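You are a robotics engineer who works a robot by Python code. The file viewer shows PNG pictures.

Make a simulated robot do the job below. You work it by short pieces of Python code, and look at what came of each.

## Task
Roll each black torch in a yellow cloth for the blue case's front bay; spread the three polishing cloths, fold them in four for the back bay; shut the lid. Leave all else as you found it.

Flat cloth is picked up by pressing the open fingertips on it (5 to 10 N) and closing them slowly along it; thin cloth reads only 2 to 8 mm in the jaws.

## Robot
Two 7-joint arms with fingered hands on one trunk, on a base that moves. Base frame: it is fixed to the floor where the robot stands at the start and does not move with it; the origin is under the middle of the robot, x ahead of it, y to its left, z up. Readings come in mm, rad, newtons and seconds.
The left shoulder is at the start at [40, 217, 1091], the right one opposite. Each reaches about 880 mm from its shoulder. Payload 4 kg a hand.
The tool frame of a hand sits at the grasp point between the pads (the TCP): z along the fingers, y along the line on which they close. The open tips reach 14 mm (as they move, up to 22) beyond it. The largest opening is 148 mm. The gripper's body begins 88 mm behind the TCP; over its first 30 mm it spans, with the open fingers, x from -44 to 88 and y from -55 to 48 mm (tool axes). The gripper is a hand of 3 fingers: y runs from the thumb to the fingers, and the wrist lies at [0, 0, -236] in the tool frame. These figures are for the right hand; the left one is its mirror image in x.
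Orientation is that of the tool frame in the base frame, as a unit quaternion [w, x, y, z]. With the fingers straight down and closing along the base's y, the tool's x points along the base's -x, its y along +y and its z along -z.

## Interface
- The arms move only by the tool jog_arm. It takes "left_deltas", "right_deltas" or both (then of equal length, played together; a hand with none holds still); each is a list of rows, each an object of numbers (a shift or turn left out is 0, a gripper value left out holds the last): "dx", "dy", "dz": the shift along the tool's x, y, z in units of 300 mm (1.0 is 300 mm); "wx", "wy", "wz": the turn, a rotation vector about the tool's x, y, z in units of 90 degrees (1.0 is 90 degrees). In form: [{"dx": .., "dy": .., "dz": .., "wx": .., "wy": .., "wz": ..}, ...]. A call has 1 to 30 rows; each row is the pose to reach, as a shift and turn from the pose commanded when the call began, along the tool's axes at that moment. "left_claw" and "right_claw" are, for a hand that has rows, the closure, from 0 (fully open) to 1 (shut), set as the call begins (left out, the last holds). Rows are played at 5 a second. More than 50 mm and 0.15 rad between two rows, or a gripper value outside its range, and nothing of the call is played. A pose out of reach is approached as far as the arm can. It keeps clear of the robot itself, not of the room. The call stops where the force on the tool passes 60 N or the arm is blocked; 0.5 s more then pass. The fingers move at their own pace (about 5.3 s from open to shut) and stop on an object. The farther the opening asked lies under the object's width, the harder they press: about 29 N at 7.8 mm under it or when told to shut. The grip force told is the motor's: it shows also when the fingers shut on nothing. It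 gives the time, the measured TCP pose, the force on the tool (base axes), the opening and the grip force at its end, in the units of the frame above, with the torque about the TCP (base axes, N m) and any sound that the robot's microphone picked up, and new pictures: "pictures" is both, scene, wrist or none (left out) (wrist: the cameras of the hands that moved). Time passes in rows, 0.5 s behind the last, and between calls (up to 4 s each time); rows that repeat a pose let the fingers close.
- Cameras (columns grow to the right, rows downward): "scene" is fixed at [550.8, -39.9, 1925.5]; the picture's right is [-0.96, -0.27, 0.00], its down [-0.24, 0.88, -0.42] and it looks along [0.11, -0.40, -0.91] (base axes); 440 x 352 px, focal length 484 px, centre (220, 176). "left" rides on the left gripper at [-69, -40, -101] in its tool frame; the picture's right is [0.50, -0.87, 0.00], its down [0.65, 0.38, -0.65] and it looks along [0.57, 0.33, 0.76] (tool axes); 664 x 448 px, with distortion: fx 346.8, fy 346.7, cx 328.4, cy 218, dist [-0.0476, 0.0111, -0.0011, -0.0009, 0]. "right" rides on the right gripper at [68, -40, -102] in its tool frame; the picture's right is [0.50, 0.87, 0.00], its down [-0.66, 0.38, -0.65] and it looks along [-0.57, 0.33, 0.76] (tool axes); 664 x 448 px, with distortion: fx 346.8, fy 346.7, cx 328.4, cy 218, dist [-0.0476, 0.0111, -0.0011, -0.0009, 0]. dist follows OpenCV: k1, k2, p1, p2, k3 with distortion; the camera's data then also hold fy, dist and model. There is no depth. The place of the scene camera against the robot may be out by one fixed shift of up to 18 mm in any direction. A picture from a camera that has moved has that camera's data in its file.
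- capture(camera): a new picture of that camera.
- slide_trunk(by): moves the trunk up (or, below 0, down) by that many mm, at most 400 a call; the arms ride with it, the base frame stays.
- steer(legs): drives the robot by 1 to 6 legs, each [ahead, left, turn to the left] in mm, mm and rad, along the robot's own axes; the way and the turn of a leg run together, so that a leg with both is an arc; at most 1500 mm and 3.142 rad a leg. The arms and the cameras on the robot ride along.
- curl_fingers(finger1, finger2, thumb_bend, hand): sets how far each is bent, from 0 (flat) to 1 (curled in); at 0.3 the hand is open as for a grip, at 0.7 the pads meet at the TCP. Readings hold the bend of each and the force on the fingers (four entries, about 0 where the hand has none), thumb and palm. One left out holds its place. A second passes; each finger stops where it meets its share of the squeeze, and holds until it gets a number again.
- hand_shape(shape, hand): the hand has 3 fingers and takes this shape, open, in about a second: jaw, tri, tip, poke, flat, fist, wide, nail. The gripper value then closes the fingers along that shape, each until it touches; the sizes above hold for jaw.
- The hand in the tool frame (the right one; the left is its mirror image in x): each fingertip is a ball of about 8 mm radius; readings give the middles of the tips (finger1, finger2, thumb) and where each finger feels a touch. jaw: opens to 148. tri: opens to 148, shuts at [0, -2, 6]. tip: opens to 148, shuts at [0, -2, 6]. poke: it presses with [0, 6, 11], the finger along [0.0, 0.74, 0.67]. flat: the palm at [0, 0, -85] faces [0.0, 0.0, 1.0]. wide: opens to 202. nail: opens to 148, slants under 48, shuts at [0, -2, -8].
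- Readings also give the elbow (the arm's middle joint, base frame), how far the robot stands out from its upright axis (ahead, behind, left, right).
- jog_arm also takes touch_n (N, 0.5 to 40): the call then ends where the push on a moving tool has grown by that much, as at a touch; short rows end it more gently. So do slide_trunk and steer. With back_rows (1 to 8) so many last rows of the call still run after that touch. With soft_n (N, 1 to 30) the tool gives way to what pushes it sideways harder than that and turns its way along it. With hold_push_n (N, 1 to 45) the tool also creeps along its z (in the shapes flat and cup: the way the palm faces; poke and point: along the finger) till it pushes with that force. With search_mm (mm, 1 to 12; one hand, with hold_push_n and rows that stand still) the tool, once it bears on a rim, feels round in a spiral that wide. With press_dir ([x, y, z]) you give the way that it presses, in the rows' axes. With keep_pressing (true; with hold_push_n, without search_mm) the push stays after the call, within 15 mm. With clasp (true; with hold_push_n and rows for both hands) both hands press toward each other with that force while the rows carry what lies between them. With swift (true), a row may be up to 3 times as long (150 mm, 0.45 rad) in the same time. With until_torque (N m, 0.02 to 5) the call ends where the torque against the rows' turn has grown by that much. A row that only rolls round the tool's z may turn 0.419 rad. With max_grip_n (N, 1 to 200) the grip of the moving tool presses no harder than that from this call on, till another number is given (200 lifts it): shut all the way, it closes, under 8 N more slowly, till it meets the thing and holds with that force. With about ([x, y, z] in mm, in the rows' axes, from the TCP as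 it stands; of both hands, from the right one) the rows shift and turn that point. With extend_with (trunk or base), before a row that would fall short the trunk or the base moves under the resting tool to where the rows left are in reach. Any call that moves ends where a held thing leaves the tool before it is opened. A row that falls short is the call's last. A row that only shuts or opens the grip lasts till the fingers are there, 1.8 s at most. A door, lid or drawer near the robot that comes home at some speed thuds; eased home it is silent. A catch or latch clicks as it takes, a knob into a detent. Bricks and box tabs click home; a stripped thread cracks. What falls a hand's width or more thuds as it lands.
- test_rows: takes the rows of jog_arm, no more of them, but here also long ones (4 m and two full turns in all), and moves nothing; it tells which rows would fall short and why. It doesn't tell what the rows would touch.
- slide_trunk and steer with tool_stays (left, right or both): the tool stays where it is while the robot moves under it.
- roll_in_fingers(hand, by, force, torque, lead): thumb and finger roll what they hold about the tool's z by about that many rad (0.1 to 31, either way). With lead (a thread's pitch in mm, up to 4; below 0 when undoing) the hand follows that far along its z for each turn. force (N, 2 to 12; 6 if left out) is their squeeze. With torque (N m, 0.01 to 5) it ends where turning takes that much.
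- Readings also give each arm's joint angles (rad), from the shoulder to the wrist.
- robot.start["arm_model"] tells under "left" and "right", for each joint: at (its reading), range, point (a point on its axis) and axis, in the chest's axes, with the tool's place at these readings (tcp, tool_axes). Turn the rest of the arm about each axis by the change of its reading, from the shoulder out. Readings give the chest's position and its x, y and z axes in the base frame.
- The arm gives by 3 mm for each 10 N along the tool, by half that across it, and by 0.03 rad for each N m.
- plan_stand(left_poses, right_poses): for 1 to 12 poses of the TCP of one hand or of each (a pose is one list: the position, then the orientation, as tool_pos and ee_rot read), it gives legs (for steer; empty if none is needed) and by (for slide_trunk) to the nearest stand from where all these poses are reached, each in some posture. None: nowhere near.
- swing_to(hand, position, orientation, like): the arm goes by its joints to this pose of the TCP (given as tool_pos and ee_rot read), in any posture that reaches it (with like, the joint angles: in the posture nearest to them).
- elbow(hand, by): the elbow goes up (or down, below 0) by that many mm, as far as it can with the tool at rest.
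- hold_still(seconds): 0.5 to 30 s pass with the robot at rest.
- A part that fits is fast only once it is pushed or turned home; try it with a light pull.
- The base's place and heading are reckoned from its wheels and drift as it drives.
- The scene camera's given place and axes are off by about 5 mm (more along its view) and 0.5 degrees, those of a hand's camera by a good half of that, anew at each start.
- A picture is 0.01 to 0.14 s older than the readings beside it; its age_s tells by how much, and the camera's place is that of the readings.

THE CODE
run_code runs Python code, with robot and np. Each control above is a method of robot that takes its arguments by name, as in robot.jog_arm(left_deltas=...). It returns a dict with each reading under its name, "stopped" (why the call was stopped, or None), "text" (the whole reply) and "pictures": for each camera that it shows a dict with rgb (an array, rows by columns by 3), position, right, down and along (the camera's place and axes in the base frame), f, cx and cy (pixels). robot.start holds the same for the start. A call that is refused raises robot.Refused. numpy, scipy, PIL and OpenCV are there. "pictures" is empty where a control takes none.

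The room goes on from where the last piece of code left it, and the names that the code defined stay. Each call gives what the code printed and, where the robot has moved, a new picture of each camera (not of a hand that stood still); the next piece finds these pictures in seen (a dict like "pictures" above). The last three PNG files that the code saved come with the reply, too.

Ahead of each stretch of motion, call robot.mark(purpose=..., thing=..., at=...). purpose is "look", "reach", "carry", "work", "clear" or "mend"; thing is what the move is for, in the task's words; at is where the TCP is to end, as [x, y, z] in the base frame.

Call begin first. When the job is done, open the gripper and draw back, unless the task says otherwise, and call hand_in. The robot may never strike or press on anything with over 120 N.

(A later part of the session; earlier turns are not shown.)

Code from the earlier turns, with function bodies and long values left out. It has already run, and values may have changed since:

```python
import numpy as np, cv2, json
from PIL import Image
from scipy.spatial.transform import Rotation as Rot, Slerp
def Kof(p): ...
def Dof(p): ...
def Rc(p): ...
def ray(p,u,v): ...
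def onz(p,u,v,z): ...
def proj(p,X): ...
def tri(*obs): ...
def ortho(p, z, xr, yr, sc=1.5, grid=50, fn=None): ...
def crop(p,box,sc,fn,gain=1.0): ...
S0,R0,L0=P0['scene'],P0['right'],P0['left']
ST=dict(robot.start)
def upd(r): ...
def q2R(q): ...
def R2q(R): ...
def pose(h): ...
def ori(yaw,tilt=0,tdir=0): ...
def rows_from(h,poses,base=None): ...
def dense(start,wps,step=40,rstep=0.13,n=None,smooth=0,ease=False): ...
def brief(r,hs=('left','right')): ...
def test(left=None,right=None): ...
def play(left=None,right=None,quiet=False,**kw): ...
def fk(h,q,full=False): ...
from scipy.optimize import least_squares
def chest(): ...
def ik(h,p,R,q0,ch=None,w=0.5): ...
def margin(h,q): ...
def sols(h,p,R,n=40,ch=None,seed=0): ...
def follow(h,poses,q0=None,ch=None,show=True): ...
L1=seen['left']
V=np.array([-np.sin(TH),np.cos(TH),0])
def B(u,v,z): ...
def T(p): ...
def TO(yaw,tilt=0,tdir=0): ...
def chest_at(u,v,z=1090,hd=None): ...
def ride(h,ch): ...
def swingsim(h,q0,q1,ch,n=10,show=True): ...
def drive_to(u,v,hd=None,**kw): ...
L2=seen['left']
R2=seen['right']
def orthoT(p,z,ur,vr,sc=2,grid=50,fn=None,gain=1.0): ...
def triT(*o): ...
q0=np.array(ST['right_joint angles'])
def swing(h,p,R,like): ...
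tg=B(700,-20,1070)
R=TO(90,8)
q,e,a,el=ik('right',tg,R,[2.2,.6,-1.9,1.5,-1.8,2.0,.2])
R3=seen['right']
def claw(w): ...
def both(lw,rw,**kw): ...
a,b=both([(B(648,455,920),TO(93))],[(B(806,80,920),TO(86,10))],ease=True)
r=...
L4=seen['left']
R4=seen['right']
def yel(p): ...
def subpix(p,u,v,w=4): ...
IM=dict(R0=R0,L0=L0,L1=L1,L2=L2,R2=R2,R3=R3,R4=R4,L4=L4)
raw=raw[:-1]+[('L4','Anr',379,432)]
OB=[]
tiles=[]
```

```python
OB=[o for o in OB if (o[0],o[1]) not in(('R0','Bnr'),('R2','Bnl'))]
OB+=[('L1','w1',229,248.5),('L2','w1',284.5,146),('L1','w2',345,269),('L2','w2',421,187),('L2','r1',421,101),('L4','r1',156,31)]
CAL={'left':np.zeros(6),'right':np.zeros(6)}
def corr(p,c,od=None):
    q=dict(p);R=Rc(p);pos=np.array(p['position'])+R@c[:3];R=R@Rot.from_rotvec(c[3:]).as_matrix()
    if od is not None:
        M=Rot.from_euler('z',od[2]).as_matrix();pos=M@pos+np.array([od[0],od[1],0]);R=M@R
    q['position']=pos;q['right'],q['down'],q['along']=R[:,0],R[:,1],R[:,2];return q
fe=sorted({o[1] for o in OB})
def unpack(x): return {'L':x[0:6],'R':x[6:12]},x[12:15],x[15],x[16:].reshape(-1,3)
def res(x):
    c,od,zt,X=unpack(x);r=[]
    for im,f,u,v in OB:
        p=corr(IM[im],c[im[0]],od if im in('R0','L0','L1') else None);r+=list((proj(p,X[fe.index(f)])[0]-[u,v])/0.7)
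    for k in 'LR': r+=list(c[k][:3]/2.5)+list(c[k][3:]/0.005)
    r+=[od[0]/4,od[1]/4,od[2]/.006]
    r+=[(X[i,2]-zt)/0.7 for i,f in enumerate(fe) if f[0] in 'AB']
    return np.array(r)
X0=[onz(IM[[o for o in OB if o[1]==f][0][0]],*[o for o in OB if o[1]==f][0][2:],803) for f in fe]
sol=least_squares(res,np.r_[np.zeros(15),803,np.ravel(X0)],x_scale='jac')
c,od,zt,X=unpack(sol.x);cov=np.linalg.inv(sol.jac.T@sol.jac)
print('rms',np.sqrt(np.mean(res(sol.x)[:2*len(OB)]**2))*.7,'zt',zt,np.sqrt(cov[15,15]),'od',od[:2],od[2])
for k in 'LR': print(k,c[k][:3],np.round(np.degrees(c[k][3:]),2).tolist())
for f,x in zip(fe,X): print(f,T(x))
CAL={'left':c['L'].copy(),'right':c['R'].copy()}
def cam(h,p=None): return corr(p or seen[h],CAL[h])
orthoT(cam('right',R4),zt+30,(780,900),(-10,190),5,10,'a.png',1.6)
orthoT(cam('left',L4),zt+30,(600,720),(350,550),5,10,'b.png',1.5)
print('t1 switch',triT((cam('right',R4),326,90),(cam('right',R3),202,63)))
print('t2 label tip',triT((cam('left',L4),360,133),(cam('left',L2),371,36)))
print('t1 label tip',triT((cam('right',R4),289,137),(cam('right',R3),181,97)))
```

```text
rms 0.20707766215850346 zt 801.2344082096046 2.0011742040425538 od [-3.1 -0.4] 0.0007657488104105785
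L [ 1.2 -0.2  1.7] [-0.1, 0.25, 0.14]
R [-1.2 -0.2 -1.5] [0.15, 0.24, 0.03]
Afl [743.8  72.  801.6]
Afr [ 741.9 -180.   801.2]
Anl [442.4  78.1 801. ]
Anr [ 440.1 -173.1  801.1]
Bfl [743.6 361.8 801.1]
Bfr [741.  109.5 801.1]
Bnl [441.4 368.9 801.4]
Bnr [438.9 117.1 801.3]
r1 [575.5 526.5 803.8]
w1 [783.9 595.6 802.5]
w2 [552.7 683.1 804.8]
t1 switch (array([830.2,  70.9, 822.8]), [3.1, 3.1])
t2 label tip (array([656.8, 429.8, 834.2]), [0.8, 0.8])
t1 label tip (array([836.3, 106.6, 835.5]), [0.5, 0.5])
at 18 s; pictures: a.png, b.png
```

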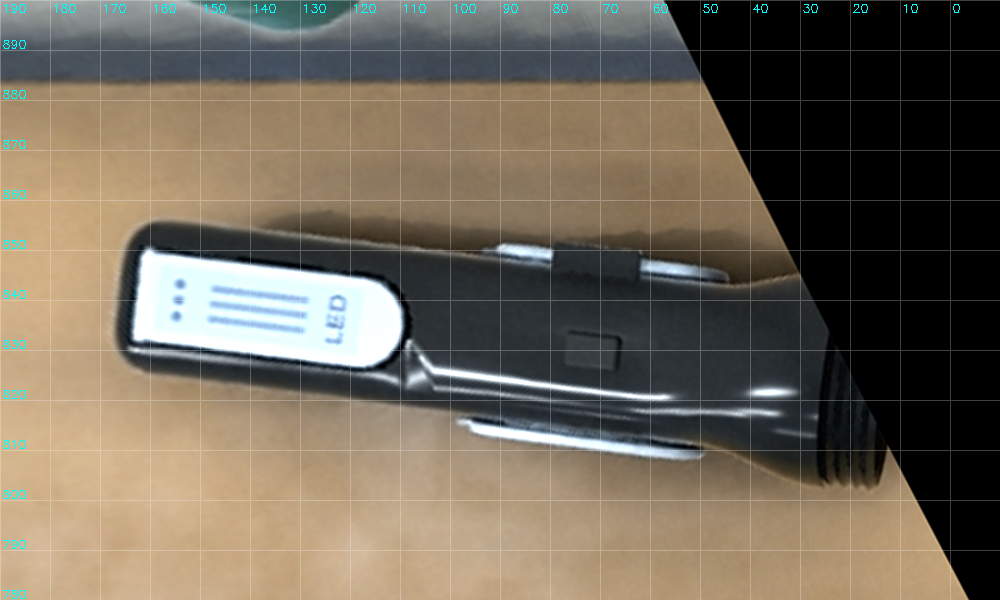

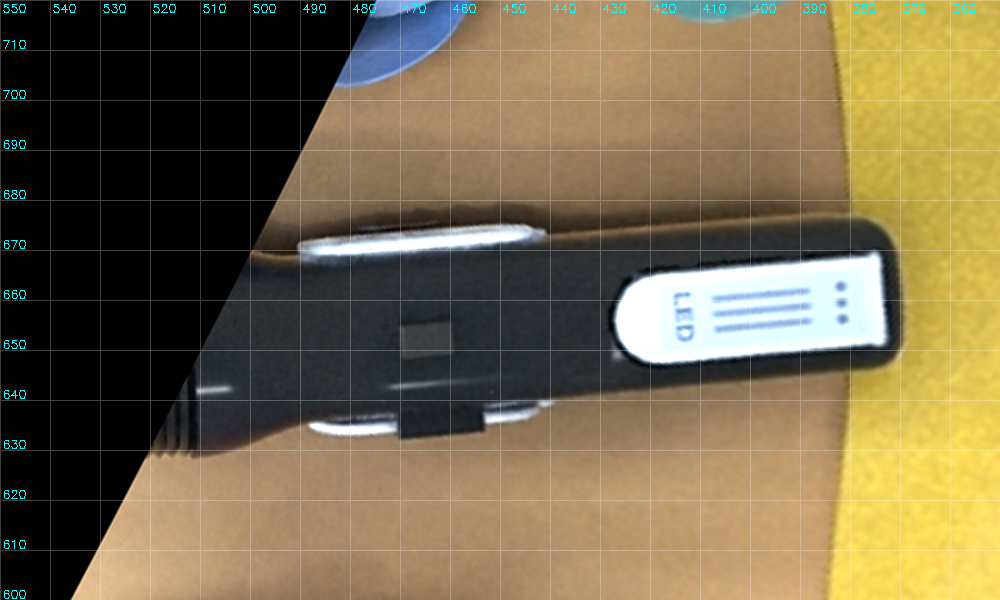

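```python
def onplane(p,u,v,n,d):
    o,r=ray(p,u,v);return o+r*(d-n@o)/(n@r)
print('wall corner',T(onplane(S0,57,12,V,-600)),T(onplane(S0,76,52,V,-600)))
def toolcam(h):
    p=dict(IM['R0' if h=='right' else 'L0']);P=np.array(robot.start[h+'_tool_pos']);R=q2R(robot.start[h+'_ee_rot']).inv()
    p=corr(p,CAL[h]);p['position']=R.apply(p['position']-P)
    for k in('right','down','along'):p[k]=R.apply(p[k])
    return p
TC={h:toolcam(h) for h in('left','right')}
ex=np.array([1.,0,0])
for nm,px in(('open j1',(62,193)),('open j2',(85,98)),('104 j1',(46,186)),('104 j2',(145,125))):
    print(nm,onplane(TC['right'],*px,ex,9))
print(ST['right_fingertips'],proj(TC['right'],ST['right_fingertips']))
crop(R4,(100,0,300,448),2,'a.png',2)
# skirting edge on wall
for px in((218,50),(178,230),(150,340)): print(T(onz(cam('right',R4),*px,80)),T(onz(cam('right',R4),*px,0)))
```

```text
wall corner [ 912.3 -600.  1320.8] [ 908.  -600.  1221.6]
open j1 [  9.  -66.5 -49.7]
open j2 [  9.  -78.6 -17. ]
104 j1 [  9.  -69.5 -49.4]
104 j2 [  9.  -63.4 -16.9]
[[52.6, 30.2, 5.5], [-53.2, 31.8, 5.6], [0.1, -62.1, 5.8]] [[486.9 121.4]
 [331.3 291.7]
 [170.5 117.8]]
[1150.9  360.4   80. ] [1178.5  390.2    0. ]
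[1125.1 1067.8   80. ] [1150.5 1157.3    0. ]
[1119.9 1964.7   80. ] [1144.9 2129.8    0. ]
at 18 s; pictures: a.png
```

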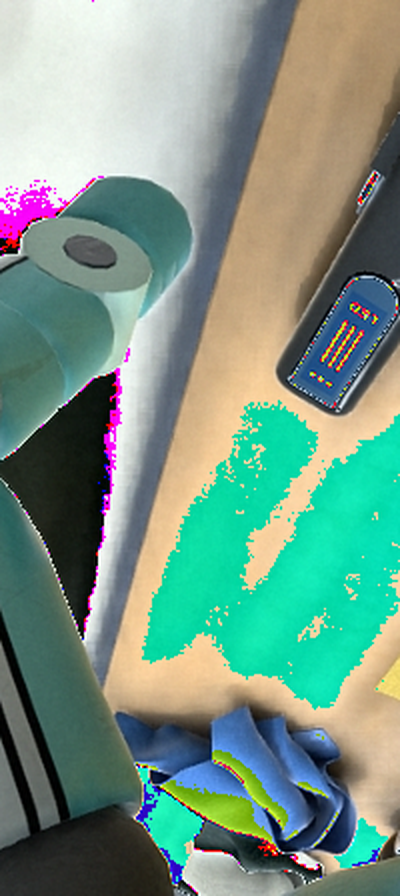

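```python
def crop(p,box,sc,fn,gain=1.0):
    im=Image.fromarray(np.clip(p['rgb']*float(gain),0,255).astype(np.uint8)).crop(box);im=im.resize((int(im.width*sc),int(im.height*sc)),Image.LANCZOS);im.save(fn)
ZT=800
gl=(B(646,456,829),TO(95));gr=(B(821,97,829),TO(84,9))
a,b=both([(B(646,456,880),TO(95)),gl],[(B(817,97,880),TO(84,9)),gr],step=18,smooth=1,ease=True)
r=test(a,b)
robot.mark(purpose='reach',thing='black torches',at=gl[0].tolist())
r=play(a,b,left_claw=claw(96),right_claw=claw(96))
print(ST['left_fingertips'],ST['right_fingertips'])
```

```text
every row is in reach
left fingertips at the last pose, as now bent (base frame): [[565.0, 558.0, 823.0], [583.0, 451.0, 823.0], [666.0, 521.0, 823.0]]
right fingertips at the last pose, as now bent (base frame): [[779.0, 115.0, 817.0], [780.0, 221.0, 819.0], [871.0, 166.0, 832.0]]
t 19.8 stopped None
left pos [604.2 510.1 828.3] z [-0.0, 0.0, -1.0] y [-0.99, -0.17, 0.0] F [-0.5, 0.2, 0.5] w 94.9 gf 0.2 ff [0.1, 0.0, 0.0, 0.1, 0.0, 0.0] q [1.785, 0.935, -1.953, 1.944, -2.002, 1.593, 0.59] elb [407.0, 700.0, 1132.0]
right pos [809.2 167.1 828.3] z [0.15, 0.01, -0.99] y [-0.99, 0.02, -0.15] F [-0.2, -0.5, 0.3] w 95.2 gf 0.1 ff [0.0, 0.0, 0.0, 0.0, 0.0, 0.1] q [1.646, 0.234, -1.819, 1.185, -1.995, 1.536, 0.611] elb [597.0, -54.0, 1111.0]
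  > left joints allow a turn about the tool's z of: [3.665, -2.967]
  > right joints allow a turn about the tool's z of: [2.793, -3.665]
[[-47.7, 26.8, 5.9], [47.4, 27.8, 6.1], [0.2, -55.8, 6.2]] [[48.3, 28.6, 6.1], [-47.2, 28.2, 6.0], [0.7, -55.9, 6.0]]
at 20 s; pictures: scene, right, left
```

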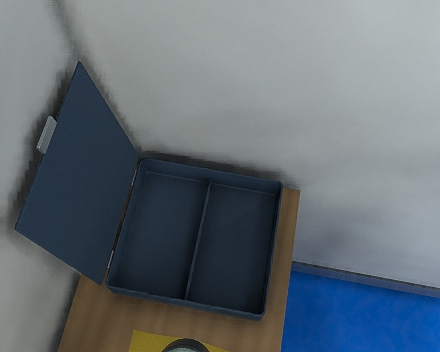

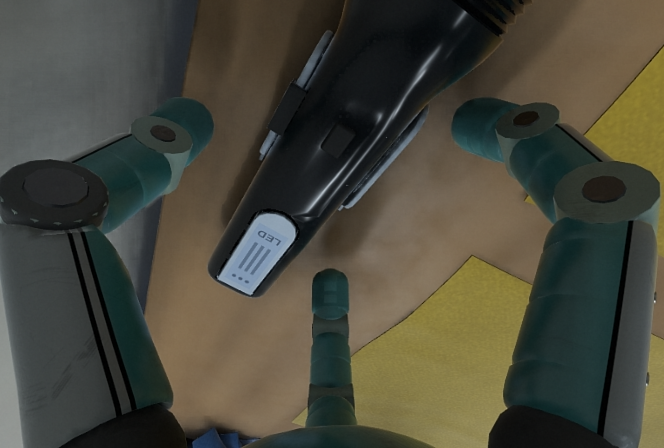

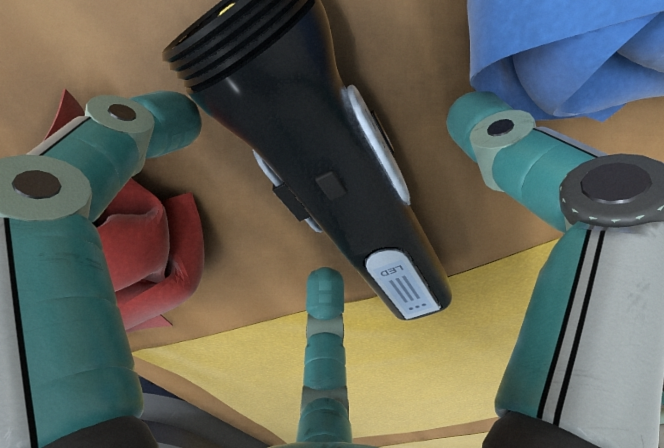

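```python
gl=(B(646,456,824),TO(95));gr=(B(823,97,824),TO(84,9))
a,b=both([gl],[gr],n=4)
a+= [a[-1]]*9;b+=[b[-1]]*9
robot.mark(purpose='reach',thing='black torches',at=gl[0].tolist())
r=play(a,b,left_claw=1.0,right_claw=1.0,max_grip_n=14)
print(ST['left_fingertips'],ST['right_fingertips'])
```

```text
Traceback (most recent call last):
  File "code19", line 3, in <module>
    a,b=both([gl],[gr],n=4)
        ~~~~^^^^^^^^^^^^^^^
  File "code14", line 6, in both
    return dense(pose('left'),lw,n=n,**kw),dense(pose('right'),rw,n=n,**kw)
           ~~~~~^^^^^^^^^^^^^^^^^^^^^^^^^^
TypeError: dense() got multiple values for keyword argument 'n'
at 20 s; pictures: none, as the robot has not moved
```

```python
def both(lw,rw,n=None,**kw):
    if n is None: n=max(len(dense(pose('left'),lw,**kw)),len(dense(pose('right'),rw,**kw)))
    return dense(pose('left'),lw,n=n,**kw),dense(pose('right'),rw,n=n,**kw)
a,b=both([gl],[gr],n=4)
a+= [a[-1]]*8;b+=[b[-1]]*8
robot.mark(purpose='reach',thing='black torches',at=gl[0].tolist())
r=play(a,b,left_claw=1.0,right_claw=1.0,max_grip_n=14)
print(ST['left_fingertips'],ST['right_fingertips'])
```

```text
t 22.8 stopped None
left pos [605.3 509.1 824.2] z [0.0, 0.0, -1.0] y [-0.98, -0.18, -0.0] F [-0.6, 0.7, 0.4] w 49.9 gf 13.5 ff [12.5, 9.7, 0.0, 0.0, 14.2, 0.0] q [1.775, 0.934, -1.951, 1.946, -2.012, 1.581, 0.611] elb [408.0, 699.0, 1129.0]
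right pos [812.1 166.2 824.4] z [0.15, 0.01, -0.99] y [-0.99, 0.02, -0.15] F [-0.3, -0.8, -0.1] w 49.7 gf 0.0 ff [0.0, 2.2, 0.0, 0.1, 2.3, 0.1] q [1.637, 0.23, -1.82, 1.166, -1.995, 1.529, 0.6] elb [598.0, -53.0, 1108.0]
  > left joints allow a turn about the tool's z of: [3.665, -2.967]
  > right joints allow a turn about the tool's z of: [2.793, -3.491]
[[-27.9, 18.7, 5.9], [23.5, 15.3, 5.4], [-0.2, -32.9, 5.6]] [[33.1, 19.0, 5.8], [-17.4, 12.0, 6.7], [0.6, -39.9, 7.2]]
at 23 s; pictures: scene, right, left
```

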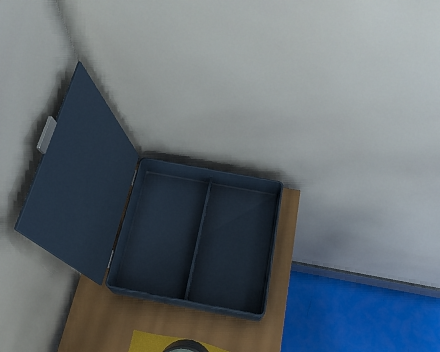

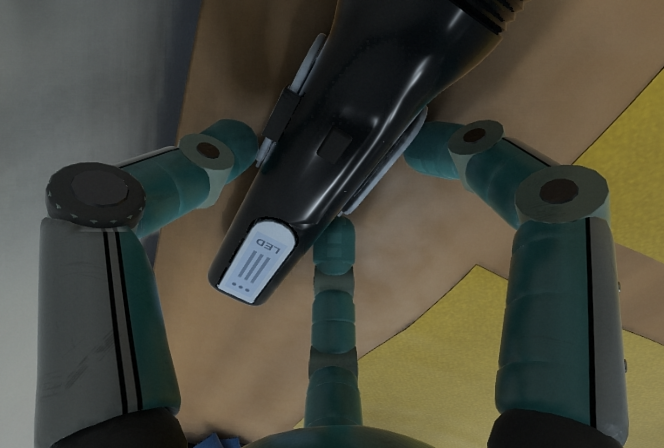

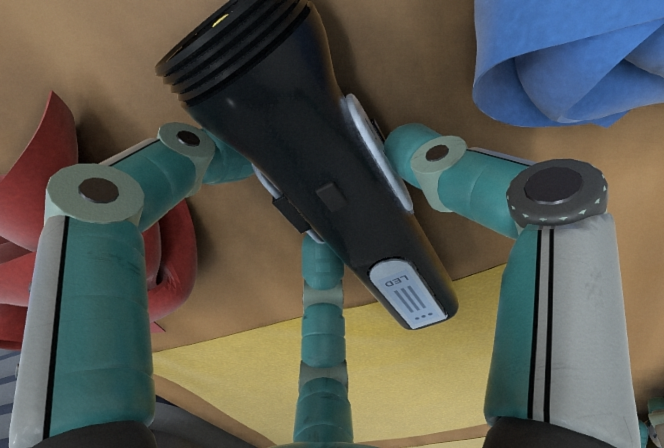

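```python
for su,sz in((70,1090),(40,1090),(70,1200),(20,1200)):
    ch=chest_at(su,95,sz);print('stand',su,sz)
    for h,v in(('right',-50),('left',240)):
        q=np.array(ST[h+'_joint angles']);st=(B(550,v,900),TO(90));q=ik(h,*st,q,ch)[0]
        pp=dense(st,[(B(550,v,900),TO(90,70)),(B(555,v,872),TO(90,70))]);q=follow(h,pp,q,ch,show=False)
        follow(h,[pp[-1],(B(700,v,850),TO(90,70)),(B(820,v,850),TO(90,70))],q,ch)
```

```text
stand 70 1090
[557.0, -3.0, 872.0] [2.2, -0.23, -2.57, 2.41, -2.86, 1.75, 2.4] 58.7 0.248 [410.0, 12.0, 1278.0]
[702.0, 10.0, 850.0] [2.0, 0.12, -2.57, 1.85, -2.86, 1.24, 2.02] 40.0 0.253 [462.0, -112.0, 1222.0]
[821.0, 20.0, 850.0] [1.82, 0.13, -2.57, 1.35, -2.86, 0.88, 1.99] 23.0 0.149 [480.0, -114.0, 1158.0]
[533.0, 286.0, 872.0] [2.2, -0.22, -2.57, 2.41, -2.86, 1.74, 2.4] 58.8 0.249 [390.0, 249.0, 1279.0]
[677.0, 299.0, 850.0] [2.0, 0.13, -2.57, 1.85, -2.86, 1.24, 2.01] 40.1 0.253 [420.0, 379.0, 1221.0]
[797.0, 309.0, 850.0] [1.82, 0.14, -2.57, 1.35, -2.86, 0.88, 1.99] 23.0 0.149 [438.0, 383.0, 1157.0]
stand 40 1090
[557.0, -3.0, 872.0] [2.18, -0.1, -2.57, 2.3, -2.86, 1.63, 2.27] 54.4 0.262 [395.0, -35.0, 1278.0]
[702.0, 10.0, 850.0] [1.96, 0.14, -2.57, 1.73, -2.86, 1.15, 2.0] 35.8 0.231 [437.0, -120.0, 1208.0]
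[821.0, 20.0, 850.0] [1.76, 0.12, -2.57, 1.2, -2.86, 0.79, 2.01] 18.5 0.115 [454.0, -111.0, 1137.0]
[533.0, 286.0, 872.0] [2.18, -0.1, -2.57, 2.3, -2.86, 1.63, 2.27] 54.4 0.263 [367.0, 292.0, 1278.0]
[677.0, 299.0, 850.0] [1.96, 0.14, -2.57, 1.73, -2.86, 1.15, 1.99] 35.8 0.231 [394.0, 383.0, 1207.0]
[797.0, 309.0, 850.0] [1.76, 0.12, -2.57, 1.2, -2.86, 0.79, 2.0] 18.5 0.115 [412.0, 375.0, 1137.0]
stand 70 1200
[557.0, -3.0, 872.0] [1.91, -0.22, -2.57, 2.18, -2.86, 1.8, 2.27] 79.9 0.36 [451.0, 13.0, 1296.0]
[702.0, 10.0, 850.0] [1.73, 0.06, -2.57, 1.58, -2.86, 1.2, 1.99] 52.1 0.334 [484.0, -88.0, 1236.0]
[821.0, 20.0, 850.0] [1.53, 0.05, -2.57, 1.0, -2.86, 0.79, 2.0] 34.7 0.193 [483.0, -82.0, 1162.0]
[533.0, 286.0, 872.0] [1.91, -0.22, -2.57, 2.18, -2.86, 1.79, 2.26] 80.0 0.361 [431.0, 254.0, 1296.0]
[677.0, 299.0, 850.0] [1.73, 0.07, -2.57, 1.58, -2.86, 1.2, 1.99] 52.2 0.335 [446.0, 359.0, 1235.0]
[797.0, 309.0, 850.0] [1.53, 0.05, -2.57, 1.01, -2.86, 0.79, 2.0] 34.8 0.194 [446.0, 352.0, 1162.0]
stand 20 1200
[557.0, -3.0, 872.0] [1.88, -0.07, -2.57, 2.0, -2.86, 1.58, 2.12] 67.6 0.371 [419.0, -46.0, 1289.0]
[702.0, 10.0, 850.0] [1.66, 0.07, -2.57, 1.37, -2.86, 1.04, 1.98] 44.7 0.284 [436.0, -96.0, 1211.0]
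[821.0, 20.0, 850.0] [1.35, -0.02, -2.57, 0.56, -2.86, 0.53, 2.07] 28.9 0.097 [418.0, -63.0, 1098.0]
[533.0, 286.0, 872.0] [1.88, -0.06, -2.57, 2.0, -2.86, 1.58, 2.12] 67.7 0.372 [389.0, 307.0, 1289.0]
[677.0, 299.0, 850.0] [1.66, 0.08, -2.57, 1.37, -2.86, 1.04, 1.98] 44.7 0.284 [397.0, 358.0, 1210.0]
[797.0, 309.0, 850.0] [1.35, -0.02, -2.57, 0.56, -2.86, 0.53, 2.06] 28.8 0.098 [385.0, 323.0, 1098.0]
at 23 s; pictures: none, as the robot has not moved
```

```python
for su,sz in((70,1090),(0,1090),(40,980)):
    ch=chest_at(su,95,sz);print('stand',su,sz)
    for u in(555,800):
        S=sols('left',B(u,240,872),TO(90,70),70,ch=ch)
        S=[s for s in S if s[0][1]<1.6 and s[0][0]>-0.3];S.sort(key=lambda s:(np.sign(s[0][5]),s[0][2]))
        last=None
        for q,el in S:
            if last is None or np.abs(q-last).max()>.35: print(u,np.round(q,2).tolist(),T(el),round(margin('left',q).min(),2));last=q
```

```text
stand 70 1090
555 [1.22, 0.66, -1.82, 2.5, 0.73, -2.36, -0.53] [396.6 510.9 979.7] 0.01
555 [0.8, 0.65, -1.31, 2.5, 0.52, -2.21, -1.05] [336.1 510.3 882. ] 0.01
555 [0.35, 0.42, -0.74, 2.5, 0.31, -1.96, -1.74] [248.8 440.  776.9] 0.01
555 [0.19, 0.2, -0.5, 2.5, 0.24, -1.81, -2.12] [204.1 368.9 741.2] 0.01
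555 [0.03, -0.35, -0.08, 2.5, 0.25, -1.54, -2.94] [150.  182.  750.1] 0.01
555 [1.73, 0.36, -2.47, 2.5, 2.28, 2.42, 1.49] [ 457.2  424.  1122.8] 0.01
555 [0.77, 0.65, -1.27, 2.5, 2.1, 2.2, 0.5] [331.  508.3 874.7] 0.01
555 [0.41, 0.47, -0.82, 2.5, 2.16, 2.0, 0.19] [262.6 456.4 790.7] 0.01
555 [0.16, 0.14, -0.44, 2.5, 2.27, 1.77, -0.18] [194.4 348.6 736. ] 0.01
555 [0.04, -0.21, -0.18, 2.5, 2.42, 1.6, -0.54] [156.8 230.1 736.3] 0.01
800 [1.72, 0.38, -2.31, 1.61, 0.49, -1.19, -0.65] [ 456.8  425.2 1122.7] 0.26
800 [1.52, 0.49, -1.95, 1.61, 0.46, -1.24, -0.96] [ 444.2  458.8 1062.7] 0.61
800 [0.92, 0.43, -0.98, 1.61, 0.33, -1.28, -1.74] [393.  441.4 897.5] 0.83
800 [0.73, 0.26, -0.61, 1.61, 0.26, -1.26, -2.1] [368.8 388.4 842.9] 0.66
800 [0.6, -0.1, -0.11, 1.61, 0.15, -1.18, -2.7] [340.9 271.  808.9] 0.3
800 [1.29, 0.53, -1.58, 1.61, 2.86, 1.27, 1.19] [427.3 470.2 999.4] 0.0
800 [0.97, 0.46, -1.07, 1.61, 2.78, 1.28, 0.77] [398.6 449.8 912.2] 0.09
800 [0.76, 0.3, -0.67, 1.61, 2.71, 1.26, 0.41] [372.9 399.7 851.2] 0.15
800 [0.62, 0.01, -0.24, 1.61, 2.66, 1.21, -0.05] [346.8 305.9 811. ] 0.2
800 [0.6, -0.29, 0.14, 1.61, 2.65, 1.12, -0.48] [334.7 209.1 819.8] 0.11
stand 0 1090
555 [1.47, 0.62, -2.0, 2.28, 0.64, -1.98, -0.57] [ 349.8  502.2 1047.8] 0.23
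555 [0.84, 0.64, -1.21, 2.28, 0.46, -1.9, -1.25] [277.7 507.  891.9] 0.23
555 [0.53, 0.47, -0.8, 2.28, 0.36, -1.8, -1.68] [229.  458.5 813.4] 0.23
555 [0.35, 0.26, -0.51, 2.28, 0.28, -1.7, -2.06] [189.6 389.3 765.3] 0.23
555 [0.25, 0.0, -0.28, 2.28, 0.24, -1.6, -2.45] [158.9 303.9 744.1] 0.23
555 [0.2, -0.26, -0.07, 2.28, 0.23, -1.5, -2.82] [141.  215.7 751.6] 0.14
555 [1.85, 0.34, -2.54, 2.28, 2.63, 1.93, 1.84] [ 383.4  416.  1163.8] 0.03
555 [0.68, 0.58, -1.01, 2.28, 2.37, 1.86, 0.51] [255.3 489.2 853.4] 0.23
555 [0.31, 0.18, -0.44, 2.28, 2.4, 1.67, -0.05] [178.9 364.1 755.7] 0.23
555 [0.21, -0.19, -0.12, 2.28, 2.48, 1.52, -0.48] [144.1 237.  747.2] 0.21
800 [1.73, 0.2, -2.5, 1.24, 0.46, -0.85, -0.62] [ 400.5  366.1 1127. ] 0.07
800 [1.47, 0.38, -1.87, 1.24, 0.43, -0.95, -1.16] [ 387.   420.4 1046.6] 0.7
800 [1.02, 0.31, -0.95, 1.24, 0.29, -1.02, -1.89] [351.8 399.8 919.6] 0.71
800 [0.88, 0.18, -0.6, 1.24, 0.21, -1.01, -2.21] [336.5 359.8 880.9] 0.58
800 [0.79, -0.03, -0.2, 1.24, 0.11, -0.97, -2.61] [321.6 293.6 856.8] 0.37
800 [0.83, -0.38, 0.42, 1.24, -0.01, -0.86, 3.0] [313.7 187.  881.1] 0.0
800 [0.97, 0.28, -0.85, 1.24, 2.86, 1.02, 0.62] [347.4 390.3 907.4] 0.0
800 [0.85, 0.12, -0.48, 1.24, 2.78, 1.0, 0.28] [331.5 341.5 870.6] 0.08
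800 [0.78, -0.11, -0.07, 1.24, 2.72, 0.95, -0.12] [318.2 270.1 855.7] 0.15
800 [0.83, -0.37, 0.41, 1.24, 2.68, 0.87, -0.58] [313.6 189.6 879.4] 0.03
stand 40 980
800 [1.97, 0.33, -2.38, 1.55, 0.68, -0.98, -0.8] [ 412.3  409.8 1099.5] 0.18
800 [1.79, 0.46, -2.03, 1.55, 0.7, -1.11, -1.08] [ 414.5  448.2 1041. ] 0.54
800 [1.13, 0.4, -0.92, 1.55, 0.58, -1.4, -1.84] [401.3 430.3 850.6] 0.8
800 [0.96, 0.22, -0.56, 1.55, 0.46, -1.45, -2.15] [390.3 375.  796.4] 0.62
800 [0.86, -0.03, -0.19, 1.55, 0.31, -1.43, -2.53] [377.  293.6 766.7] 0.37
800 [1.06, 0.34, -0.78, 1.55, 2.86, 1.43, 0.37] [397.3 412.  827.5] 0.0
800 [0.9, 0.11, -0.38, 1.55, 2.7, 1.45, -0.02] [384.  338.4 777.8] 0.16
800 [0.85, -0.19, 0.02, 1.55, 2.56, 1.4, -0.41] [369.6 242.  767.1] 0.21
at 23 s; pictures: none, as the robot has not moved
```

```python
def best_margin(h,p,R,ch,seeds,cond):
    best=(-1,None,None)
    for qs in seeds:
        q,e,a,el=ik(h,p,R,qs,ch)
        if e<1 and a<.01 and cond(q):
            m=margin(h,q).min()
            if m>best[0]:best=(m,q,el)
    return best
seeds=[[1.9,.4,-2.3,1.8,-2.6,1.2,1.5],[1.5,.6,-1.8,1.8,-2.6,1.2,1.2],[2.2,.2,-2.5,2,-2.6,1.2,1.8],[1,.8,-1.2,1.8,-2.6,1.5,.6],[1.9,1,-2.3,1.8,-2.5,1.2,1.5]]
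for tilt in(70,55):
  for sz in(1090,960):
    for off in(0,150,300):
        row=[]
        for u in(555,680,800):
            ch=chest_at(40,240-217-off,sz)
            m,q,el=best_margin('left',B(u,240,872),TO(90,tilt),ch,seeds,lambda q:q[5]>0 and q[4]<0)
            row.append((round(m,2),None if q is None else np.round(q,1).tolist()))
        print(tilt,sz,off,row)
```

```text
70 1090 0 [(-1, None), (-1, None), (-1, None)]
70 1090 150 [(-1, None), (-1, None), (-1, None)]
70 1090 300 [(-1, None), (np.float64(0.12), [0.7, 1.2, -0.9, 1.6, -2.7, 0.4, 0.8]), (np.float64(0.93), [1.1, 0.9, -1.2, 1.0, -1.9, 0.3, -0.0])]
70 960 0 [(-1, None), (-1, None), (-1, None)]
70 960 150 [(-1, None), (-1, None), (np.float64(0.1), [1.7, 0.9, -1.7, 1.5, -2.8, 0.7, 1.0])]
70 960 300 [(np.float64(0.39), [1.8, 1.7, -1.8, 2.0, -2.5, 0.6, 0.6]), (np.float64(0.5), [1.0, 1.3, -0.9, 1.7, -2.4, 0.6, 0.4]), (np.float64(0.71), [1.2, 1.0, -0.9, 1.1, -2.2, 0.7, -0.1])]
55 1090 0 [(-1, None), (-1, None), (np.float64(0.17), [1.8, 0.5, -2.2, 1.4, -2.7, 0.8, 1.4])]
55 1090 150 [(-1, None), (np.float64(0.03), [1.0, 1.1, -1.1, 1.8, -2.8, 1.1, 0.6]), (np.float64(0.4), [1.5, 0.8, -1.8, 1.3, -2.5, 0.6, 0.8])]
55 1090 300 [(np.float64(0.38), [1.6, 1.6, -1.9, 1.9, -2.5, 0.6, 0.7]), (np.float64(0.64), [1.6, 1.3, -1.9, 1.5, -2.2, 0.4, 0.6]), (np.float64(0.79), [1.2, 0.8, -1.0, 0.8, -2.1, 0.8, -0.3])]
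55 960 0 [(np.float64(0.04), [2.4, 0.8, -2.4, 2.5, -2.8, 1.4, 1.6]), (np.float64(0.23), [2.2, 0.7, -2.3, 2.0, -2.6, 1.1, 1.4]), (np.float64(0.42), [2.0, 0.5, -2.1, 1.4, -2.4, 0.9, 1.1])]
55 960 150 [(np.float64(0.2), [2.0, 1.4, -1.9, 2.3, -2.6, 1.3, 0.8]), (np.float64(0.37), [1.9, 1.1, -1.8, 1.9, -2.5, 1.1, 0.7]), (np.float64(0.64), [1.8, 0.8, -1.8, 1.3, -2.2, 0.8, 0.5])]
55 960 300 [(np.float64(0.56), [2.0, 1.6, -1.8, 2.0, -2.2, 1.0, 0.2]), (np.float64(0.72), [1.9, 1.3, -1.8, 1.5, -2.0, 0.8, 0.2]), (np.float64(0.81), [1.7, 0.9, -1.8, 0.9, -1.6, 0.7, -0.2])]
at 23 s; pictures: none, as the robot has not moved
```

```python
seedsN=[[1.5,.6,-2,2.2,.6,-2,-.6],[1.2,.4,-1.5,1.6,.4,-1.3,-1],[1.7,.2,-2.3,1.6,.5,-1.3,-.6],[1.2,-.1,-1.5,1.6,.4,-1.5,-1]]
seedsP=[[1.8,.8,-1.9,1.9,-2,1.6,.5],[1.5,.3,-1.5,1.5,-2.2,1.8,.2],[1.8,0,-1.9,1.5,-1.9,1.6,0]]
for su,sv in((40,95),(40,170),(60,220)):
    ch=chest_at(su,sv);print('stand',su,sv)
    for v in(-50,240):
        for u in(555,800):
            m,q,el=best_margin('right',B(u,v,872),TO(90,70),ch,seedsN,lambda q:q[5]<0 and el is not None or True)
            print('  roll',u,v,round(m,2),None if q is None else (np.round(q,2).tolist(),T(el)))
    for h,v in(('right',-125),('right',165),('left',25),('left',315)):
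        for u in(468,600):
            m,q,el=best_margin(h,B(u,v,815),TO(90),ch,seedsP,lambda q:True)
            print('  pinch',h,u,v,round(m,2),None if q is None else (np.round(q,2).tolist(),T(el)))
```

```text
stand 40 95
  roll 555 -50 0.1 ([0.97, 0.68, -1.46, 2.41, 0.55, -2.12, -0.96], array([ 333.2, -328. ,  925. ]))
  roll 800 -50 0.88 ([1.31, 0.48, -1.59, 1.46, 0.41, -1.15, -1.29], array([ 406.2, -263.9, 1003.7]))
  roll 555 240 0.23 ([0.95, -0.17, -1.46, 1.75, 0.62, -2.41, -0.86], array([371.7, -29.5, 889.7]))
  roll 800 240 0.06 ([1.32, -0.34, -1.63, 0.62, 0.45, -1.12, -1.29], array([ 402.7,   29.7, 1006.6]))
  pinch right 468 -125 0.45 ([1.42, 0.84, -1.52, 2.06, -2.29, 1.9, 0.6], array([ 342.7, -374.7, 1055.3]))
  pinch right 600 -125 0.67 ([1.68, 0.6, -1.9, 1.46, -1.91, 1.57, 0.37], array([ 396.5, -304.6, 1117. ]))
  pinch right 468 165 0.46 ([1.42, 0.06, -1.52, 1.65, -2.37, 1.99, 0.93], array([ 442.8, -113.1, 1040.2]))
  pinch right 600 165 0.33 ([1.48, -0.08, -1.54, 0.99, -2.27, 1.88, 0.47], array([ 440.5,  -64.2, 1059.2]))
  pinch left 468 25 0.46 ([1.42, 0.06, -1.52, 1.65, -2.37, 1.99, 0.93], array([ 442.8,  303.1, 1039.8]))
  pinch left 600 25 0.33 ([1.48, -0.07, -1.54, 1.0, -2.27, 1.88, 0.47], array([ 440.6,  254.4, 1058.8]))
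  pinch left 468 315 0.45 ([1.74, 0.81, -1.94, 2.06, -2.04, 1.55, 0.77], array([ 349.7,  556.9, 1125.2]))
  pinch left 600 315 0.66 ([1.68, 0.6, -1.9, 1.46, -1.91, 1.57, 0.37], array([ 396.2,  494.6, 1116.4]))
stand 40 170
  roll 555 -50 0.07 ([1.02, 0.94, -1.51, 2.44, 0.41, -1.8, -1.03], array([ 285. , -324.6,  968.6]))
  roll 800 -50 0.97 ([1.31, 0.63, -1.6, 1.49, 0.37, -1.0, -1.35], array([ 381.6, -239.1, 1011.6]))
  roll 555 240 0.42 ([0.89, 0.02, -1.4, 1.99, 0.6, -2.44, -0.93], array([368.5, -23.4, 866.6]))
  roll 800 240 0.33 ([1.31, -0.07, -1.6, 1.02, 0.46, -1.28, -1.24], array([430.1,   7.7, 997.8]))
  pinch right 468 -125 0.49 ([1.43, 1.02, -1.53, 2.03, -2.26, 1.86, 0.41], array([ 293.9, -343.1, 1063.6]))
  pinch right 600 -125 0.66 ([1.49, 0.76, -1.56, 1.43, -2.2, 1.83, 0.1], array([ 365.4, -275.6, 1068.5]))
  pinch right 468 165 0.65 ([1.63, 0.25, -1.79, 1.84, -2.05, 1.63, 1.1], array([ 441.1, -107. , 1108.4]))
  pinch right 600 165 0.54 ([1.47, 0.14, -1.54, 1.22, -2.27, 1.89, 0.48], array([ 444.4,  -66.9, 1057.9]))
  pinch left 468 25 0.25 ([1.43, -0.15, -1.53, 1.41, -2.36, 1.97, 0.91], array([ 433.4,  302.2, 1043. ]))
  pinch left 600 25 0.04 ([1.48, -0.36, -1.55, 0.57, -2.25, 1.86, 0.34], array([ 410.2,  229.6, 1063.6]))
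  pinch left 468 315 0.48 ([1.69, 0.62, -1.88, 2.03, -2.05, 1.57, 0.94], array([ 392.8,  574.7, 1121. ]))
  pinch left 600 315 0.7 ([1.66, 0.45, -1.87, 1.44, -1.92, 1.58, 0.49], array([ 420.5,  519.7, 1113.8]))
stand 60 220
  roll 555 -50 0.03 ([1.01, 1.13, -1.55, 2.49, 0.29, -1.62, -1.05], array([ 255.7, -314.7,  996.4]))
  roll 800 -50 0.94 ([1.3, 0.77, -1.59, 1.57, 0.34, -0.94, -1.37], array([ 373.4, -228.8, 1015.7]))
  roll 555 240 0.34 ([0.83, 0.13, -1.37, 2.18, 0.62, -2.52, -0.92], array([375.4, -16.5, 850.3]))
  roll 800 240 0.51 ([1.28, 0.11, -1.56, 1.29, 0.47, -1.41, -1.2], array([451.5,  -6.2, 988.2]))
  pinch right 468 -125 0.46 ([1.43, 1.17, -1.53, 2.05, -2.24, 1.83, 0.31], array([ 269.6, -320.9, 1069. ]))
  pinch right 600 -125 0.68 ([1.48, 0.88, -1.57, 1.49, -2.19, 1.82, 0.04], array([ 355.5, -258.7, 1070.6]))
  pinch right 468 165 0.51 ([1.64, 0.39, -1.8, 2.0, -2.08, 1.62, 1.13], array([ 448.9, -107.3, 1110.5]))
  pinch right 600 165 0.68 ([1.64, 0.28, -1.83, 1.44, -1.94, 1.6, 0.66], array([ 458.8,  -68.5, 1110.8]))
  pinch left 468 25 0.11 ([1.43, -0.29, -1.53, 1.28, -2.37, 1.97, 0.92], array([ 438. ,  302.7, 1043.8]))
  pinch left 600 25 -1 None
  pinch left 468 315 0.45 ([1.67, 0.49, -1.84, 2.06, -2.07, 1.59, 1.09], array([ 434.2,  584.3, 1117. ]))
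  pinch left 600 315 0.72 ([1.65, 0.37, -1.85, 1.49, -1.94, 1.59, 0.63], array([ 450. ,  542.5, 1112.7]))
at 23 s; pictures: none, as the robot has not moved
```

```python
a,b=both([(B(646,456,880),TO(95)),(B(690,310,900),TO(91))],[(B(820,97,880),TO(84,9)),(B(700,0,900),TO(89,9))],step=28,smooth=1,ease=True)
robot.mark(purpose='carry',thing='black torches',at=B(690,310,900).tolist())
r=play(a,b)
print(ST['left_fingertips'],ST['right_fingertips'])
```

```text
t 26.0 stopped None
left pos [660.9 367.2 901.5] z [0.0, -0.01, -1.0] y [-0.99, -0.1, -0.0] F [-0.5, -0.2, -0.6] w 50.7 gf 14.0 ff [12.4, 9.0, 0.0, 0.0, 16.1, 0.0] q [1.841, 0.553, -1.813, 1.752, -1.89, 1.714, 0.649] elb [497.0, 596.0, 1172.0]
right pos [696.9  58.4 899.1] z [0.16, 0.02, -0.99] y [-0.98, -0.06, -0.16] F [-0.1, -0.9, -2.2] w 37.7 gf 14.1 ff [3.9, 13.3, 0.0, 0.0, 13.2, 0.0] q [1.848, 0.654, -1.822, 1.888, -2.03, 1.632, 0.752] elb [546.0, -202.0, 1169.0]
  > left joints allow a turn about the tool's z of: [3.665, -2.967]
  > right joints allow a turn about the tool's z of: [2.793, -3.84]
[[-27.9, 15.6, 5.0], [25.2, 12.8, 5.4], [0.1, -35.3, 6.7]] [[14.8, 7.9, 1.8], [1.5, 9.0, 1.3], [0.0, -35.2, 5.0]]
at 26 s; pictures: scene, right, left
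```

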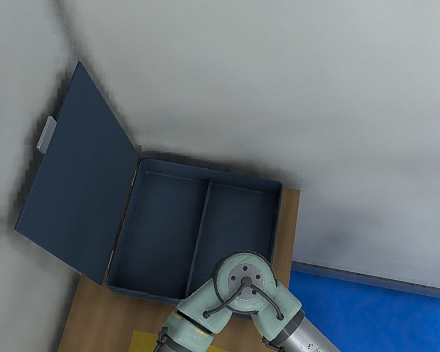

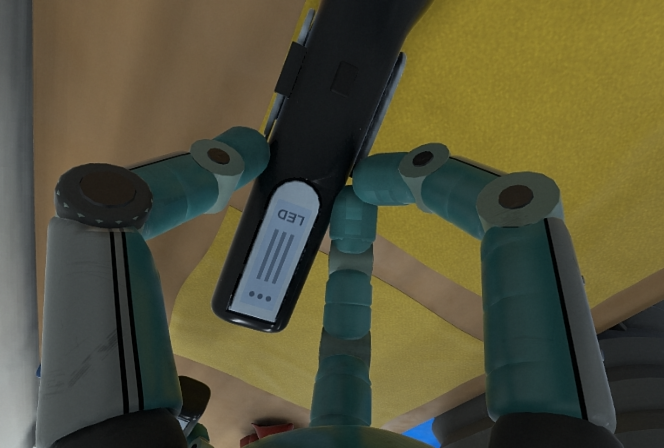

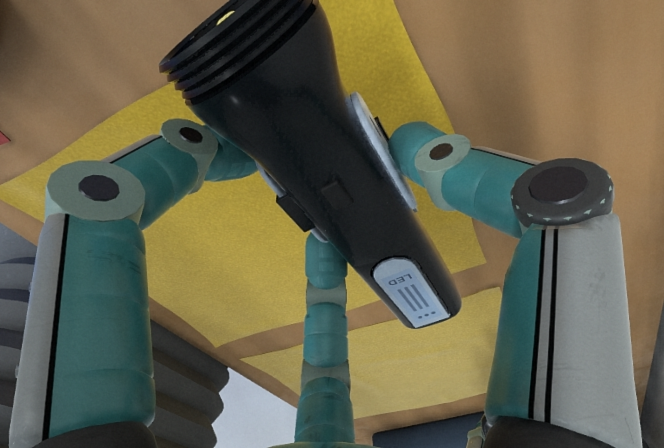

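```python
R5=seen['right'];L5=seen['left']
crop(R5,(190,0,450,350),3,'a.png',1.5)
crop(L5,(150,0,480,350),3,'b.png',1.5)
crop(R4,(220,0,440,220),4,'c.png',1.5)
```

```text
at 26 s; pictures: a.png, b.png, c.png
```

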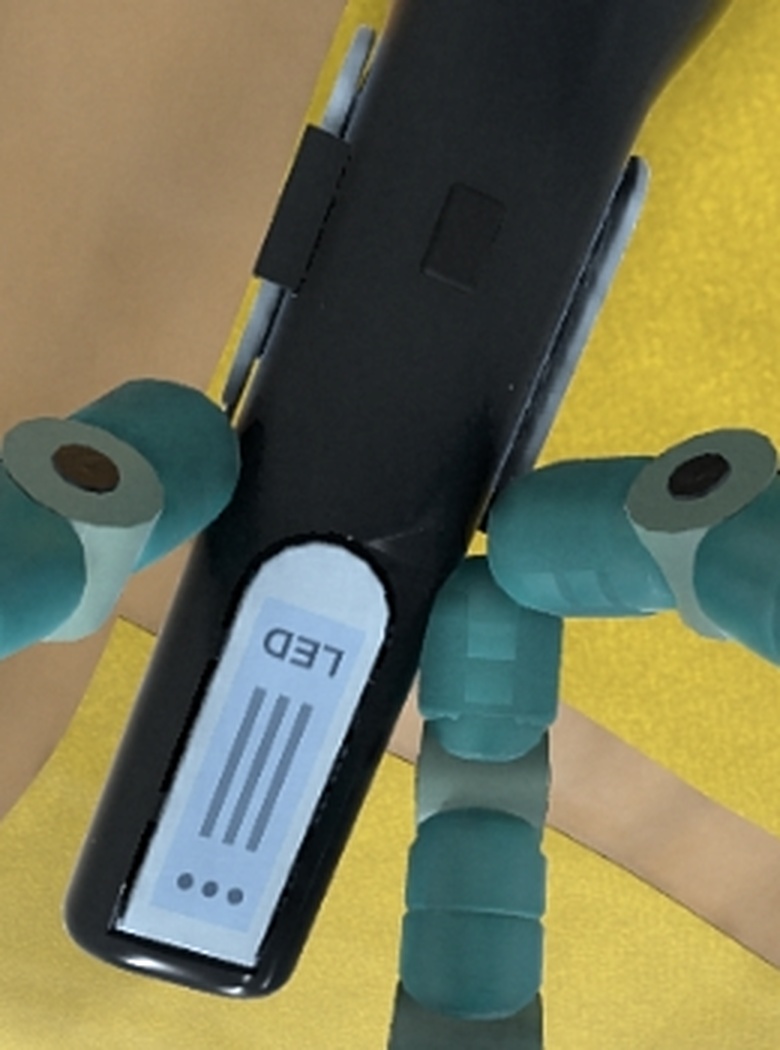

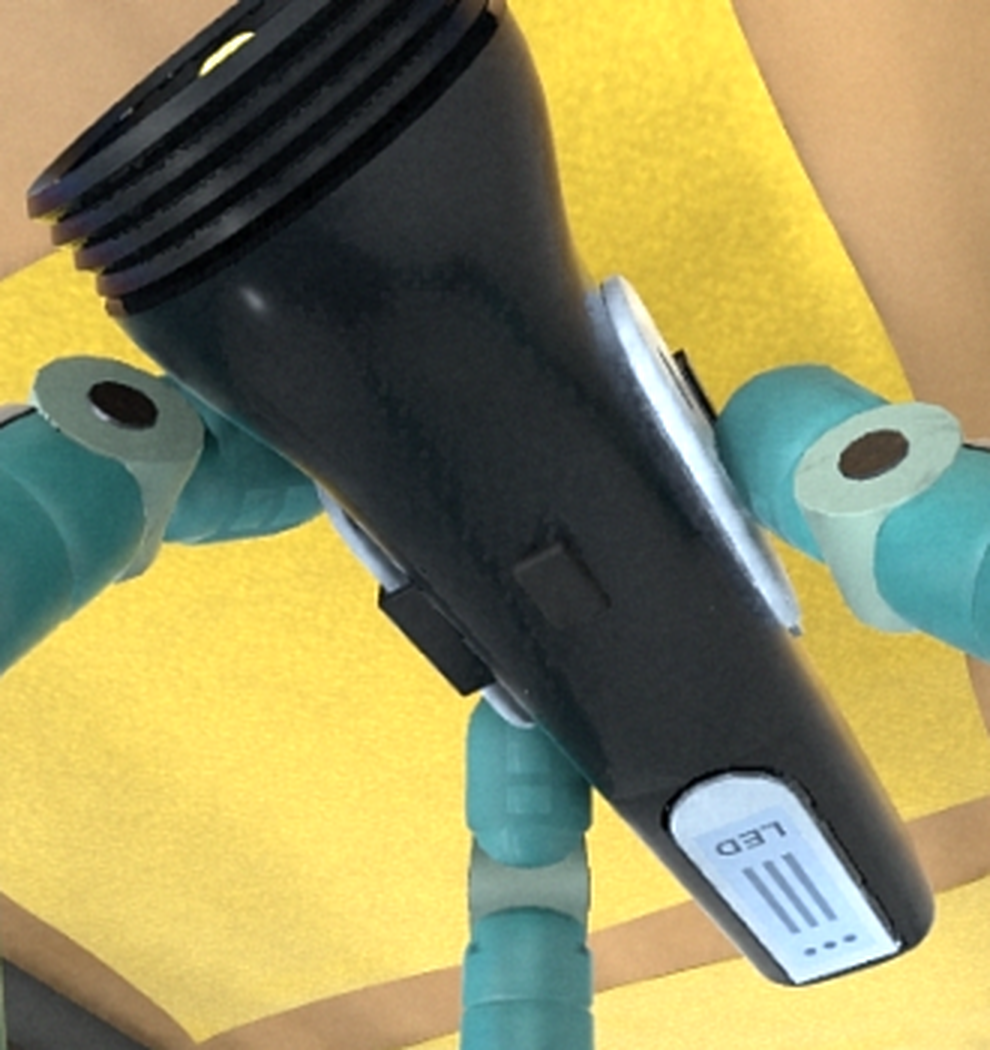

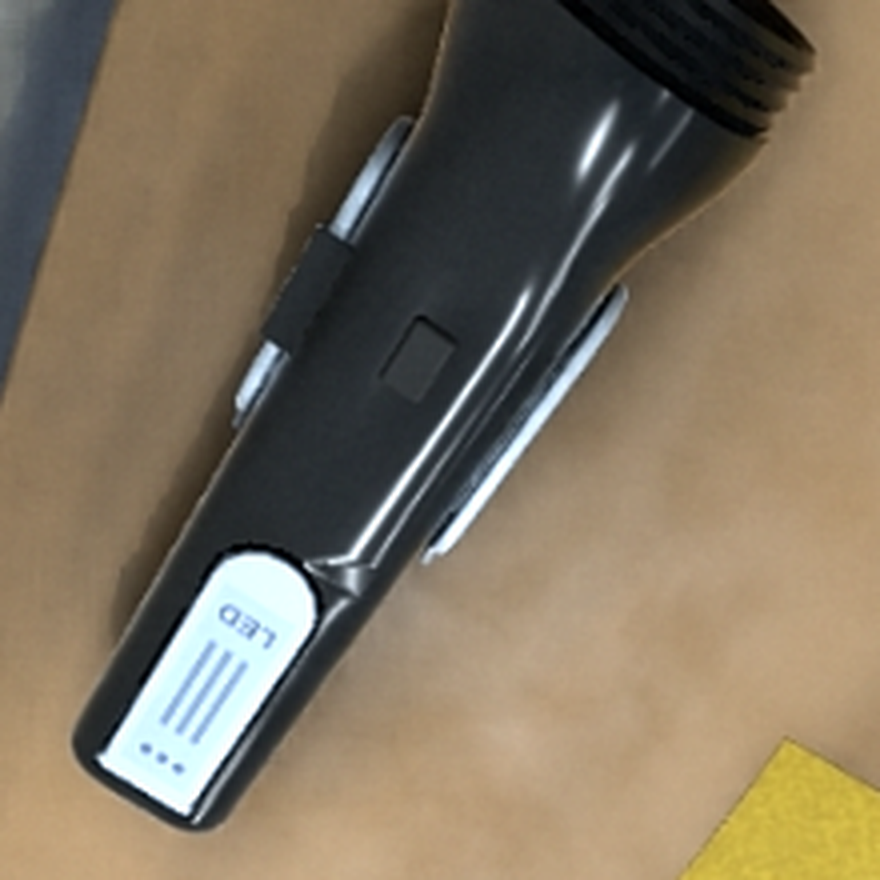

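```python
def px(box,sc,pts): return [((x+.5)/sc-.5+box[0],(y+.5)/sc-.5+box[1]) for x,y in pts]
# features: label corner a, label corner b, middle dot, E of LED, button centre
f4=px((220,0),4,[(100,765),(186,813),(162,759),(248,626),(420,358)])
c4=cam('right',R4)
W=np.array([onz(c4,*p,z) for p,z in zip(f4,(833,833,833,834.3,837))]);Wt=np.array([T(w) for w in W]);print(Wt)
ax=np.array([-np.sin(np.radians(6.2)),-np.cos(np.radians(6.2)),0.035]);ax/=np.linalg.norm(ax);up=np.array([0,0,1.])-ax*ax[2];up/=np.linalg.norm(up);sd=np.cross(up,ax)
org=Wt[2]-ax*12-up*16
MODEL=(Wt-org)@np.array([ax,sd,up]).T;print(MODEL)
def fit_torch(c,pts,x0):
    f=lambda x:(proj(c,Rot.from_rotvec(x[3:]).apply(MODEL)+x[:3])-np.array(pts)).ravel()
    s=least_squares(f,x0,x_scale=[10,10,10,.1,.1,.1]);R=Rot.from_rotvec(s.x[3:]);print('res',np.abs(s.fun).max(),'tail',T(s.x[:3]),'head',T(s.x[:3]+R.apply([155,0,0])),'up',np.round(T(R.apply([0,0,1])),2).tolist());return s.x[:3],R
p,_=pose('right');tr=fit_torch(cam('right',R5),px((190,0),3,[(116,930),(256,966),(210,889),(303,651),(464,235)]),np.r_[p+B(10,70,0),0,0,-1.5]);print(T(p))
p,_=pose('left');tl=fit_torch(cam('left',L5),px((150,0),3,[(793,981),(900,950),(830,945),(753,840),(561,585)]),np.r_[p+B(10,-80,0),0,0,1.6]);print(T(p))
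```

```text
[[849.2 160.4 833. ]
 [832.2 161.6 833. ]
 [839.8 153.2 833. ]
 [835.8 121.  834.3]
 [829.5  69.3 837. ]]
[[ 3.8  8.5 16.3]
 [ 4.5 -8.5 16.3]
 [12.  -0.  16. ]
 [44.5 -0.5 16.2]
 [96.6 -1.1 17. ]]
res 1.3534983568123096 tail [703.7  52.2 917.9] head [725.9 -77.7 836.2] up [0.01, -0.53, 0.85]
[699.3  -1.  899.1]
res 0.37173005923432356 tail [703.9 229.3 897.5] head [700.5 383.8 910.5] up [-0.03, -0.08, 1.0]
[689.7 309.8 901.5]
at 26 s; pictures: none, as the robot has not moved
```

```python
Rr=TO(76.5,8);Rl=TO(93)
arc=[]
for an in(32,24,16,8,0,-2):
    a_=np.radians(an);hx=93.5*np.cos(a_)-32.5*np.sin(a_);vz=93.5*np.sin(a_)+32.5*np.cos(a_)
    arc.append((B(539,-32-(94.5-hx),805+vz),Rr))
b=dense(pose('right'),[(B(620,-40,915),TO(82,8)),(B(539,-64,900),Rr)],step=25,smooth=1)+dense((B(539,-64,900),Rr),arc,step=8)
a=dense(pose('left'),[(B(541,243,885),Rl)],n=len(b)-9,ease=True)+dense((B(541,243,885),Rl),[(B(540.5,242.5,822),Rl)],n=9,ease=True)
print(len(a),len(b));r=test(a,b)
robot.mark(purpose='carry',thing='black torches onto the yellow cloths',at=a[-1][0].tolist())
r=play(a,b)
print(ST['left_fingertips'],ST['right_fingertips'])
```

```text
18 18
every row is in reach
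left fingertips at the last pose, as now bent (base frame): [[498.0, 314.0, 817.0], [508.0, 262.0, 817.0], [552.0, 293.0, 816.0]]
right fingertips at the last pose, as now bent (base frame): [[529.0, 0.0, 831.0], [531.0, 13.0, 831.0], [575.0, 9.0, 833.0]]
t 30.1 stopped None
left pos [517.3 287.8 823.8] z [-0.0, -0.0, -1.0] y [-0.99, -0.14, 0.0] F [-1.3, 0.2, 3.3] w 51.2 gf 14.0 ff [13.5, 8.2, 0.0, 0.0, 17.1, 0.1] q [1.672, 0.445, -1.801, 2.257, -2.11, 1.632, 1.372] elb [525.0, 562.0, 1119.0]
right pos [539.2  13.1 835.1] z [0.14, 0.01, -0.99] y [-0.98, 0.14, -0.14] F [-0.1, 0.4, 1.7] w 37.2 gf 14.4 ff [13.1, 16.6, 0.0, 0.0, 16.0, 0.0] q [1.726, 0.859, -1.857, 2.498, -2.3, 1.681, 1.374] elb [512.0, -263.0, 1123.0]
  > left joints allow a turn about the tool's z of: [4.538, -2.269]
  > right joints allow a turn about the tool's z of: [2.269, -4.712]
[[-27.9, 15.6, 5.0], [25.2, 12.8, 5.4], [0.1, -35.3, 6.7]] [[13.0, 7.0, -1.5], [1.1, 7.5, 2.7], [0.5, -36.1, 6.6]]
at 30 s; pictures: scene, right, left
```

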